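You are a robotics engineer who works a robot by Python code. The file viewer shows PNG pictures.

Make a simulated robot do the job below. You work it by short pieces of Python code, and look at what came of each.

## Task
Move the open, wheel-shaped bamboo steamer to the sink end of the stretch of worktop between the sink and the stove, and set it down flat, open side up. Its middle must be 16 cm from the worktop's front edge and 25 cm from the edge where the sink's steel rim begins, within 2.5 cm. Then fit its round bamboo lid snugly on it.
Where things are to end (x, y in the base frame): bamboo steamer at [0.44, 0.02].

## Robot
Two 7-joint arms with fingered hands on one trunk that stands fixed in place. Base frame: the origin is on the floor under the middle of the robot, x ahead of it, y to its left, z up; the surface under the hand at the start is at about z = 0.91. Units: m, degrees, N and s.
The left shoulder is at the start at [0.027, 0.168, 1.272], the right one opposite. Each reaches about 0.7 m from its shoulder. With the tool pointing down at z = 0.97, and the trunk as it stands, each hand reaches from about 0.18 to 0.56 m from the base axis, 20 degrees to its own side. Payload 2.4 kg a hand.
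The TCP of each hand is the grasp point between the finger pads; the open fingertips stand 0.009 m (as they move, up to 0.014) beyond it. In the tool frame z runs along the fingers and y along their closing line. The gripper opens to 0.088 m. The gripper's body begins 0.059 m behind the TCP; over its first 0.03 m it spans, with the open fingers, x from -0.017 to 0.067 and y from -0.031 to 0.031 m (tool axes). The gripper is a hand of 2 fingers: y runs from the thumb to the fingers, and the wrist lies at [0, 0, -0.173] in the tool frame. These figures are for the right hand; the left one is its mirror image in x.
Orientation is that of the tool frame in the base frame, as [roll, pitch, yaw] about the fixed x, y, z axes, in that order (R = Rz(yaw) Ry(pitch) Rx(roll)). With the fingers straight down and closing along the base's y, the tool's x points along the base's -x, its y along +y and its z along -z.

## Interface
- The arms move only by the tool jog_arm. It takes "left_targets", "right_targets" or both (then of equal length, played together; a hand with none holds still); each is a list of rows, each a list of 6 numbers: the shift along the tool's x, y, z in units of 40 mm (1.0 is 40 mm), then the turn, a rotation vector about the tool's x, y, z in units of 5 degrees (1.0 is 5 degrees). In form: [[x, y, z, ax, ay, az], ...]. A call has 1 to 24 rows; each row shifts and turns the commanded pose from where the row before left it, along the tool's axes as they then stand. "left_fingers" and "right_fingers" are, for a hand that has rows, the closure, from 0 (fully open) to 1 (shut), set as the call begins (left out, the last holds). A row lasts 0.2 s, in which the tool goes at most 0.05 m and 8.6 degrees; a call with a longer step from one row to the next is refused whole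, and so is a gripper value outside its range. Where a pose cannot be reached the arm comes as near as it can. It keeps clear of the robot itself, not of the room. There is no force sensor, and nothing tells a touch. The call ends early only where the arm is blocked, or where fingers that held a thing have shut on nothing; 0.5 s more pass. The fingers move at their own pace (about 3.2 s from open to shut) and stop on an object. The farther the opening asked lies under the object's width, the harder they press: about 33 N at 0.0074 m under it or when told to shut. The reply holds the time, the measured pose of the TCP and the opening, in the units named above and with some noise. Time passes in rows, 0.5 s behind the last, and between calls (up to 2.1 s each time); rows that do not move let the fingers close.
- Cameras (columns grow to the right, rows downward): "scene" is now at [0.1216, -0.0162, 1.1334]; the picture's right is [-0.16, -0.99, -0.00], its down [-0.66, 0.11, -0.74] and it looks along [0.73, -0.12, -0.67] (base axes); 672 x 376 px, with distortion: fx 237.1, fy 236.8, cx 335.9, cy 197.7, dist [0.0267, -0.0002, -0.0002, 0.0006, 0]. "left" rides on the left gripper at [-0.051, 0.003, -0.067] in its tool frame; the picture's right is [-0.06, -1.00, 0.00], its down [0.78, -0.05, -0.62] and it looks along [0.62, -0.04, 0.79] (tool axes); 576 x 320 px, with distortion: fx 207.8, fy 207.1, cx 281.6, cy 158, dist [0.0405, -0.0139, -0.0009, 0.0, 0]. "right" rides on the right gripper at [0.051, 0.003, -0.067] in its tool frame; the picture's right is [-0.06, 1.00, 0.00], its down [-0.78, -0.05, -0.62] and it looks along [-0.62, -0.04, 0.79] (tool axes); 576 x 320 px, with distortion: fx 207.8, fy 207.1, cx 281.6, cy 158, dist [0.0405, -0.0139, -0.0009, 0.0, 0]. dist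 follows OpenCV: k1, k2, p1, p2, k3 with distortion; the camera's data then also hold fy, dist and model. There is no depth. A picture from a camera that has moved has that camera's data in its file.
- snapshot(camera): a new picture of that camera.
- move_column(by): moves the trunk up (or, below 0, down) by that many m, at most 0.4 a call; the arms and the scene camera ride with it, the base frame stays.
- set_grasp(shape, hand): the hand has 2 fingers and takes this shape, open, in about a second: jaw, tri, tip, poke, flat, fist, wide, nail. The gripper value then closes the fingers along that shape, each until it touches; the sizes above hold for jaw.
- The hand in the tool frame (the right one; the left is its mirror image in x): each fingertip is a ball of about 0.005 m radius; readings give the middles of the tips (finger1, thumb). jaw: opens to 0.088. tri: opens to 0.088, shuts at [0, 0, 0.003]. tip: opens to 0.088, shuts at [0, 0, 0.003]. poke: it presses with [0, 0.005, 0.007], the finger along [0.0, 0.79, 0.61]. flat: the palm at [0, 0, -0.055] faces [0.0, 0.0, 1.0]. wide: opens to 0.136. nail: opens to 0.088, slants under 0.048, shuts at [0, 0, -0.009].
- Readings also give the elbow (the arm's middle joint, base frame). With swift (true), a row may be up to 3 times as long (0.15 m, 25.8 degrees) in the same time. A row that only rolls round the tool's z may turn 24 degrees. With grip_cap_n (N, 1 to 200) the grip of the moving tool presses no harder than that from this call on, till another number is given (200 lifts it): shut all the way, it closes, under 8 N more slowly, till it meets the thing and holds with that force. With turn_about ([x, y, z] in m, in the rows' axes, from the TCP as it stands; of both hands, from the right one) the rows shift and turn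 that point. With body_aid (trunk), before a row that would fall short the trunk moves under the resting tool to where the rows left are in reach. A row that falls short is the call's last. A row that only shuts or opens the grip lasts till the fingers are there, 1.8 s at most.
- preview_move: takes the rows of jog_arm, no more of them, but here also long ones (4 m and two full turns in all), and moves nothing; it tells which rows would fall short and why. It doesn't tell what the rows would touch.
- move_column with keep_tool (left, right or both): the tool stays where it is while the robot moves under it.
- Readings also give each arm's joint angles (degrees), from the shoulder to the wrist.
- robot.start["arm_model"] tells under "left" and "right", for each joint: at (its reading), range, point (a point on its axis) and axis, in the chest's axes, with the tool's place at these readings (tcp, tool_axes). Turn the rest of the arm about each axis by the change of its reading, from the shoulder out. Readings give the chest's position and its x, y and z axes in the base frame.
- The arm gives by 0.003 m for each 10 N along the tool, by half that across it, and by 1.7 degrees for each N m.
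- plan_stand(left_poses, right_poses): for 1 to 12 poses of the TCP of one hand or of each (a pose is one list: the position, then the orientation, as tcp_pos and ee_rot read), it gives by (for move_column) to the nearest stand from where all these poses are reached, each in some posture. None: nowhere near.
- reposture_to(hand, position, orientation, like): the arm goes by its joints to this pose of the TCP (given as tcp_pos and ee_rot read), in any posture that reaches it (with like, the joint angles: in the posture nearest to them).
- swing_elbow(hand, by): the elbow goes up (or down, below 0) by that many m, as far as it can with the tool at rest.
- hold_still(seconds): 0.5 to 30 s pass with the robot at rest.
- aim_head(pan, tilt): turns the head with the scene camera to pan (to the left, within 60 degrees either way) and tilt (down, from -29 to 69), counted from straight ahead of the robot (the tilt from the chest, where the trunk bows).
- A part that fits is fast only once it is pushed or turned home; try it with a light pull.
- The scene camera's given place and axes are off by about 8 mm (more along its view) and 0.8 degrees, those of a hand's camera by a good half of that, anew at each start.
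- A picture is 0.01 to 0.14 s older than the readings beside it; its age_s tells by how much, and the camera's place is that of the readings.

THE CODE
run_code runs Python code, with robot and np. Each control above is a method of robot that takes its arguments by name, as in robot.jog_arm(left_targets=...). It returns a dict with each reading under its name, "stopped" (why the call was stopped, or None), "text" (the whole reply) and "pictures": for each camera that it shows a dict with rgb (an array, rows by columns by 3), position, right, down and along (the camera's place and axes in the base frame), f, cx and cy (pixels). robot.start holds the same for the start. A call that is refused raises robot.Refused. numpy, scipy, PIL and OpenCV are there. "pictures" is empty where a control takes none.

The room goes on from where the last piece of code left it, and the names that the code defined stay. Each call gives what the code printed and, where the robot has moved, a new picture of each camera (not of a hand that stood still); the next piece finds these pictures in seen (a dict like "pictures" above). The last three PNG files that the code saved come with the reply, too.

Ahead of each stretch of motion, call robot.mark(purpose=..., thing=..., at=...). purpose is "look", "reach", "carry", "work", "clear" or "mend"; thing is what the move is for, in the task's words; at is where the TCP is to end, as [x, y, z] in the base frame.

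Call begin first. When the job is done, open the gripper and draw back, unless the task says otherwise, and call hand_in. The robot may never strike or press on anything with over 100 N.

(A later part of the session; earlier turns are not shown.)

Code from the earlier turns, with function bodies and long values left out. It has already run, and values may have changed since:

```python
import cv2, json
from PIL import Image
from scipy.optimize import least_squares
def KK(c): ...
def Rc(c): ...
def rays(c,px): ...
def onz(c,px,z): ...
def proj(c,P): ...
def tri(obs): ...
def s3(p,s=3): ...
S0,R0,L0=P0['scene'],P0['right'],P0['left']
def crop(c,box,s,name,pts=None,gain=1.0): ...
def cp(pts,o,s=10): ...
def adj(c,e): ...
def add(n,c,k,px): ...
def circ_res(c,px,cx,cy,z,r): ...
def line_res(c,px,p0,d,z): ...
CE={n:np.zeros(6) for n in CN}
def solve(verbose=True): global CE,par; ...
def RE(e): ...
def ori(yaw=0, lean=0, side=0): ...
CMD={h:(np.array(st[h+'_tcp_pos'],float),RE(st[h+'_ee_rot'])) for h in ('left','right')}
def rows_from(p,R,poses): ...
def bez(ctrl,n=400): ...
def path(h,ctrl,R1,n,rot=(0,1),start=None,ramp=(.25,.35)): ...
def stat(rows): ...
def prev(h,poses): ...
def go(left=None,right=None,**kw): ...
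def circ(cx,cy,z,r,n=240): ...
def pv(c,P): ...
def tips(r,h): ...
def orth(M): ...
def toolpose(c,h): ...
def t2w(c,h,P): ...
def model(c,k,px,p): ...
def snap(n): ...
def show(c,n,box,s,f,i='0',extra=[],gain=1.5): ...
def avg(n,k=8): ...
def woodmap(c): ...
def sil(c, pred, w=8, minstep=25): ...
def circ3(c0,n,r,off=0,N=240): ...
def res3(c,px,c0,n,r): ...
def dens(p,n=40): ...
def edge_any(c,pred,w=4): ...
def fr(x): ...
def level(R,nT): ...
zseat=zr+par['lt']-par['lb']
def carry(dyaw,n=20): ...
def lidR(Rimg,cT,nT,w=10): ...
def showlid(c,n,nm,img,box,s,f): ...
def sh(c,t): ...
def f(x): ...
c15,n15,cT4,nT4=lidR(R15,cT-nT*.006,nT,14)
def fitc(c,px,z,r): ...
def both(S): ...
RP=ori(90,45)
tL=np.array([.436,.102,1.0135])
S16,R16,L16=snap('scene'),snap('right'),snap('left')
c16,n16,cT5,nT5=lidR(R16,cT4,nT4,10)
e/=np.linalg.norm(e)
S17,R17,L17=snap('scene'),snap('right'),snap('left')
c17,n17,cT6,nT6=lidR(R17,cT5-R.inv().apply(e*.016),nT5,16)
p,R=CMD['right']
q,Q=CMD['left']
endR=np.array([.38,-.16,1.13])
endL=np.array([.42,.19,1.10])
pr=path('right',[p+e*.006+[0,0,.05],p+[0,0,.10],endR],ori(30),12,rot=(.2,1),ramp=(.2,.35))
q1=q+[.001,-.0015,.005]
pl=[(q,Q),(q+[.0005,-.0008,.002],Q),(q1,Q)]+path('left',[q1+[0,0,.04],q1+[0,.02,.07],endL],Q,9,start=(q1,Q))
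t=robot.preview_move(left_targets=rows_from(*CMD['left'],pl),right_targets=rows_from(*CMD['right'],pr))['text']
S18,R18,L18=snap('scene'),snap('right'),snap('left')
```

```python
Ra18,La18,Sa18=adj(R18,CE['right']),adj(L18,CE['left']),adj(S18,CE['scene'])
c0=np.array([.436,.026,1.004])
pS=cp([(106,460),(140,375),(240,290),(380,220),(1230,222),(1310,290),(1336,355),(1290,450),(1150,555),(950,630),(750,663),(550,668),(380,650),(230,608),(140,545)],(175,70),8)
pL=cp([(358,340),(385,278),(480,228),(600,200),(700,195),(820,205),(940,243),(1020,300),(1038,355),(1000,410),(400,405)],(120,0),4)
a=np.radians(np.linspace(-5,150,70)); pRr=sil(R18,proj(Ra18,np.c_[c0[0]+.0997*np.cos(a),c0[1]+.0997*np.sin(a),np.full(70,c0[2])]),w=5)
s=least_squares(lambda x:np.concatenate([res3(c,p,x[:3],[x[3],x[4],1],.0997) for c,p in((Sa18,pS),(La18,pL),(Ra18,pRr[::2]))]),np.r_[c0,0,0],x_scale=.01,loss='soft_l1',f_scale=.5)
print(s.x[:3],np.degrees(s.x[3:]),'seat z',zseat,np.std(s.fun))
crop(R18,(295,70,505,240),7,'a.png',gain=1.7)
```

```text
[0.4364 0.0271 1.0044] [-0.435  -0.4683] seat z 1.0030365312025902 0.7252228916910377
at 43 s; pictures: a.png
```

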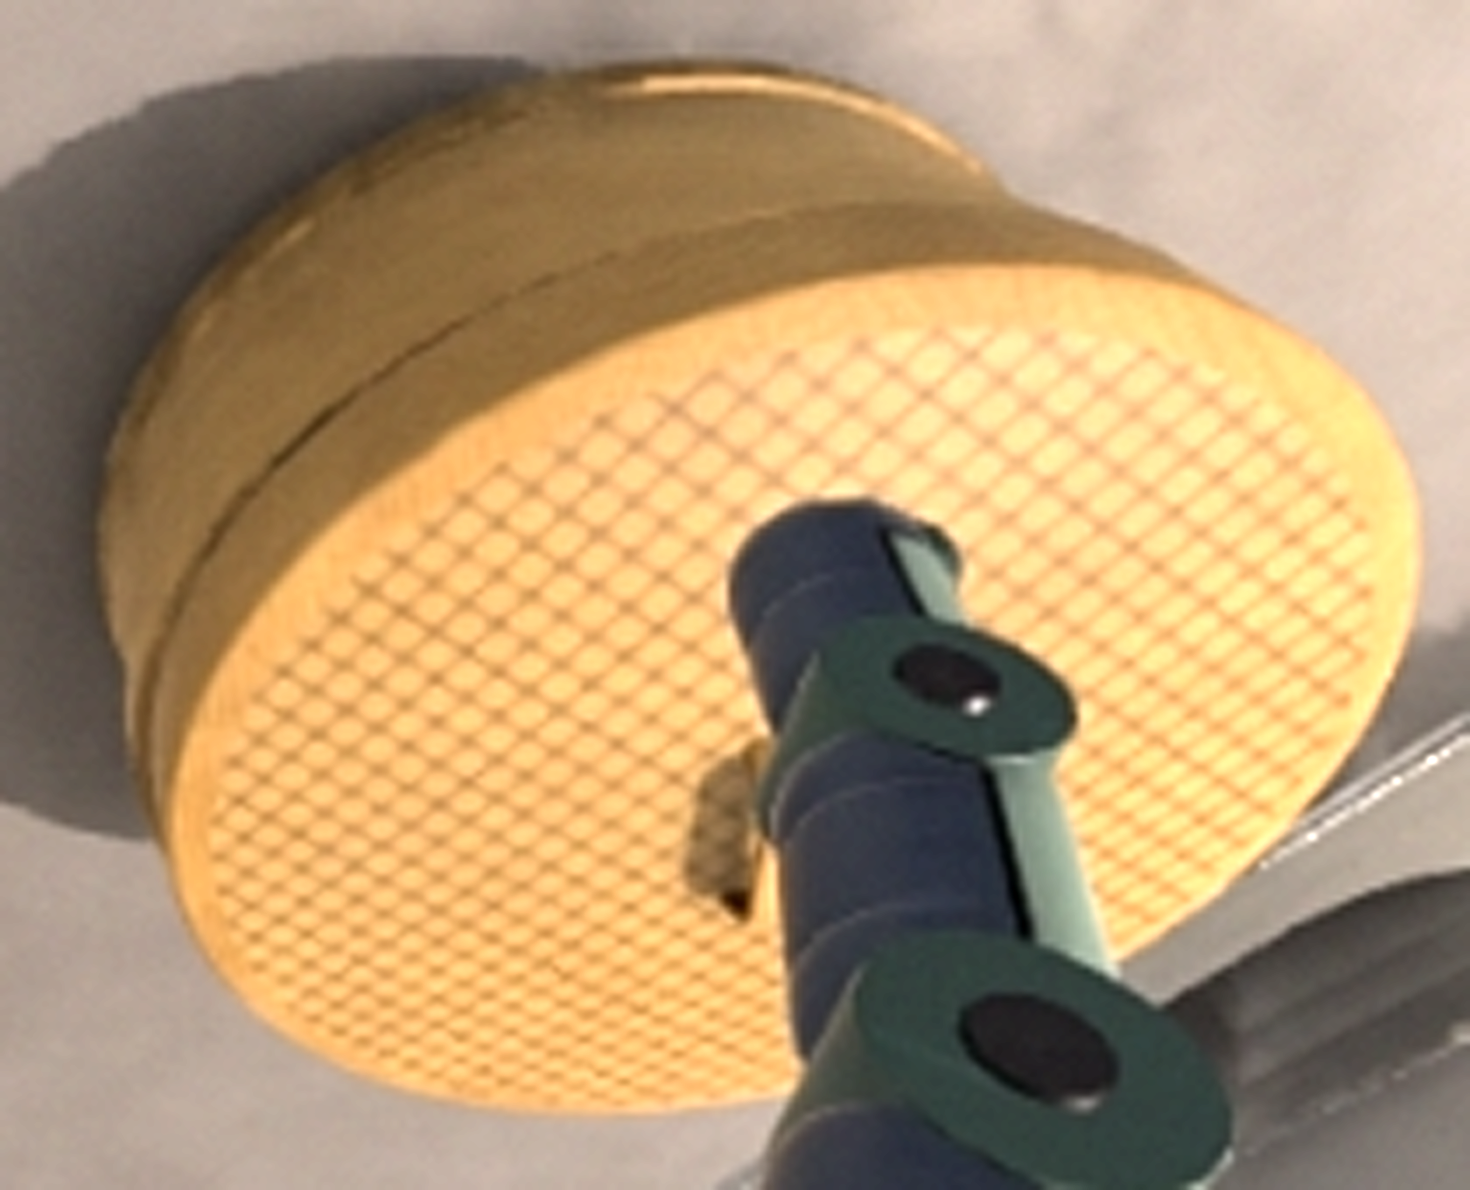

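Request:
hand_in()

```text
Handed in.
```

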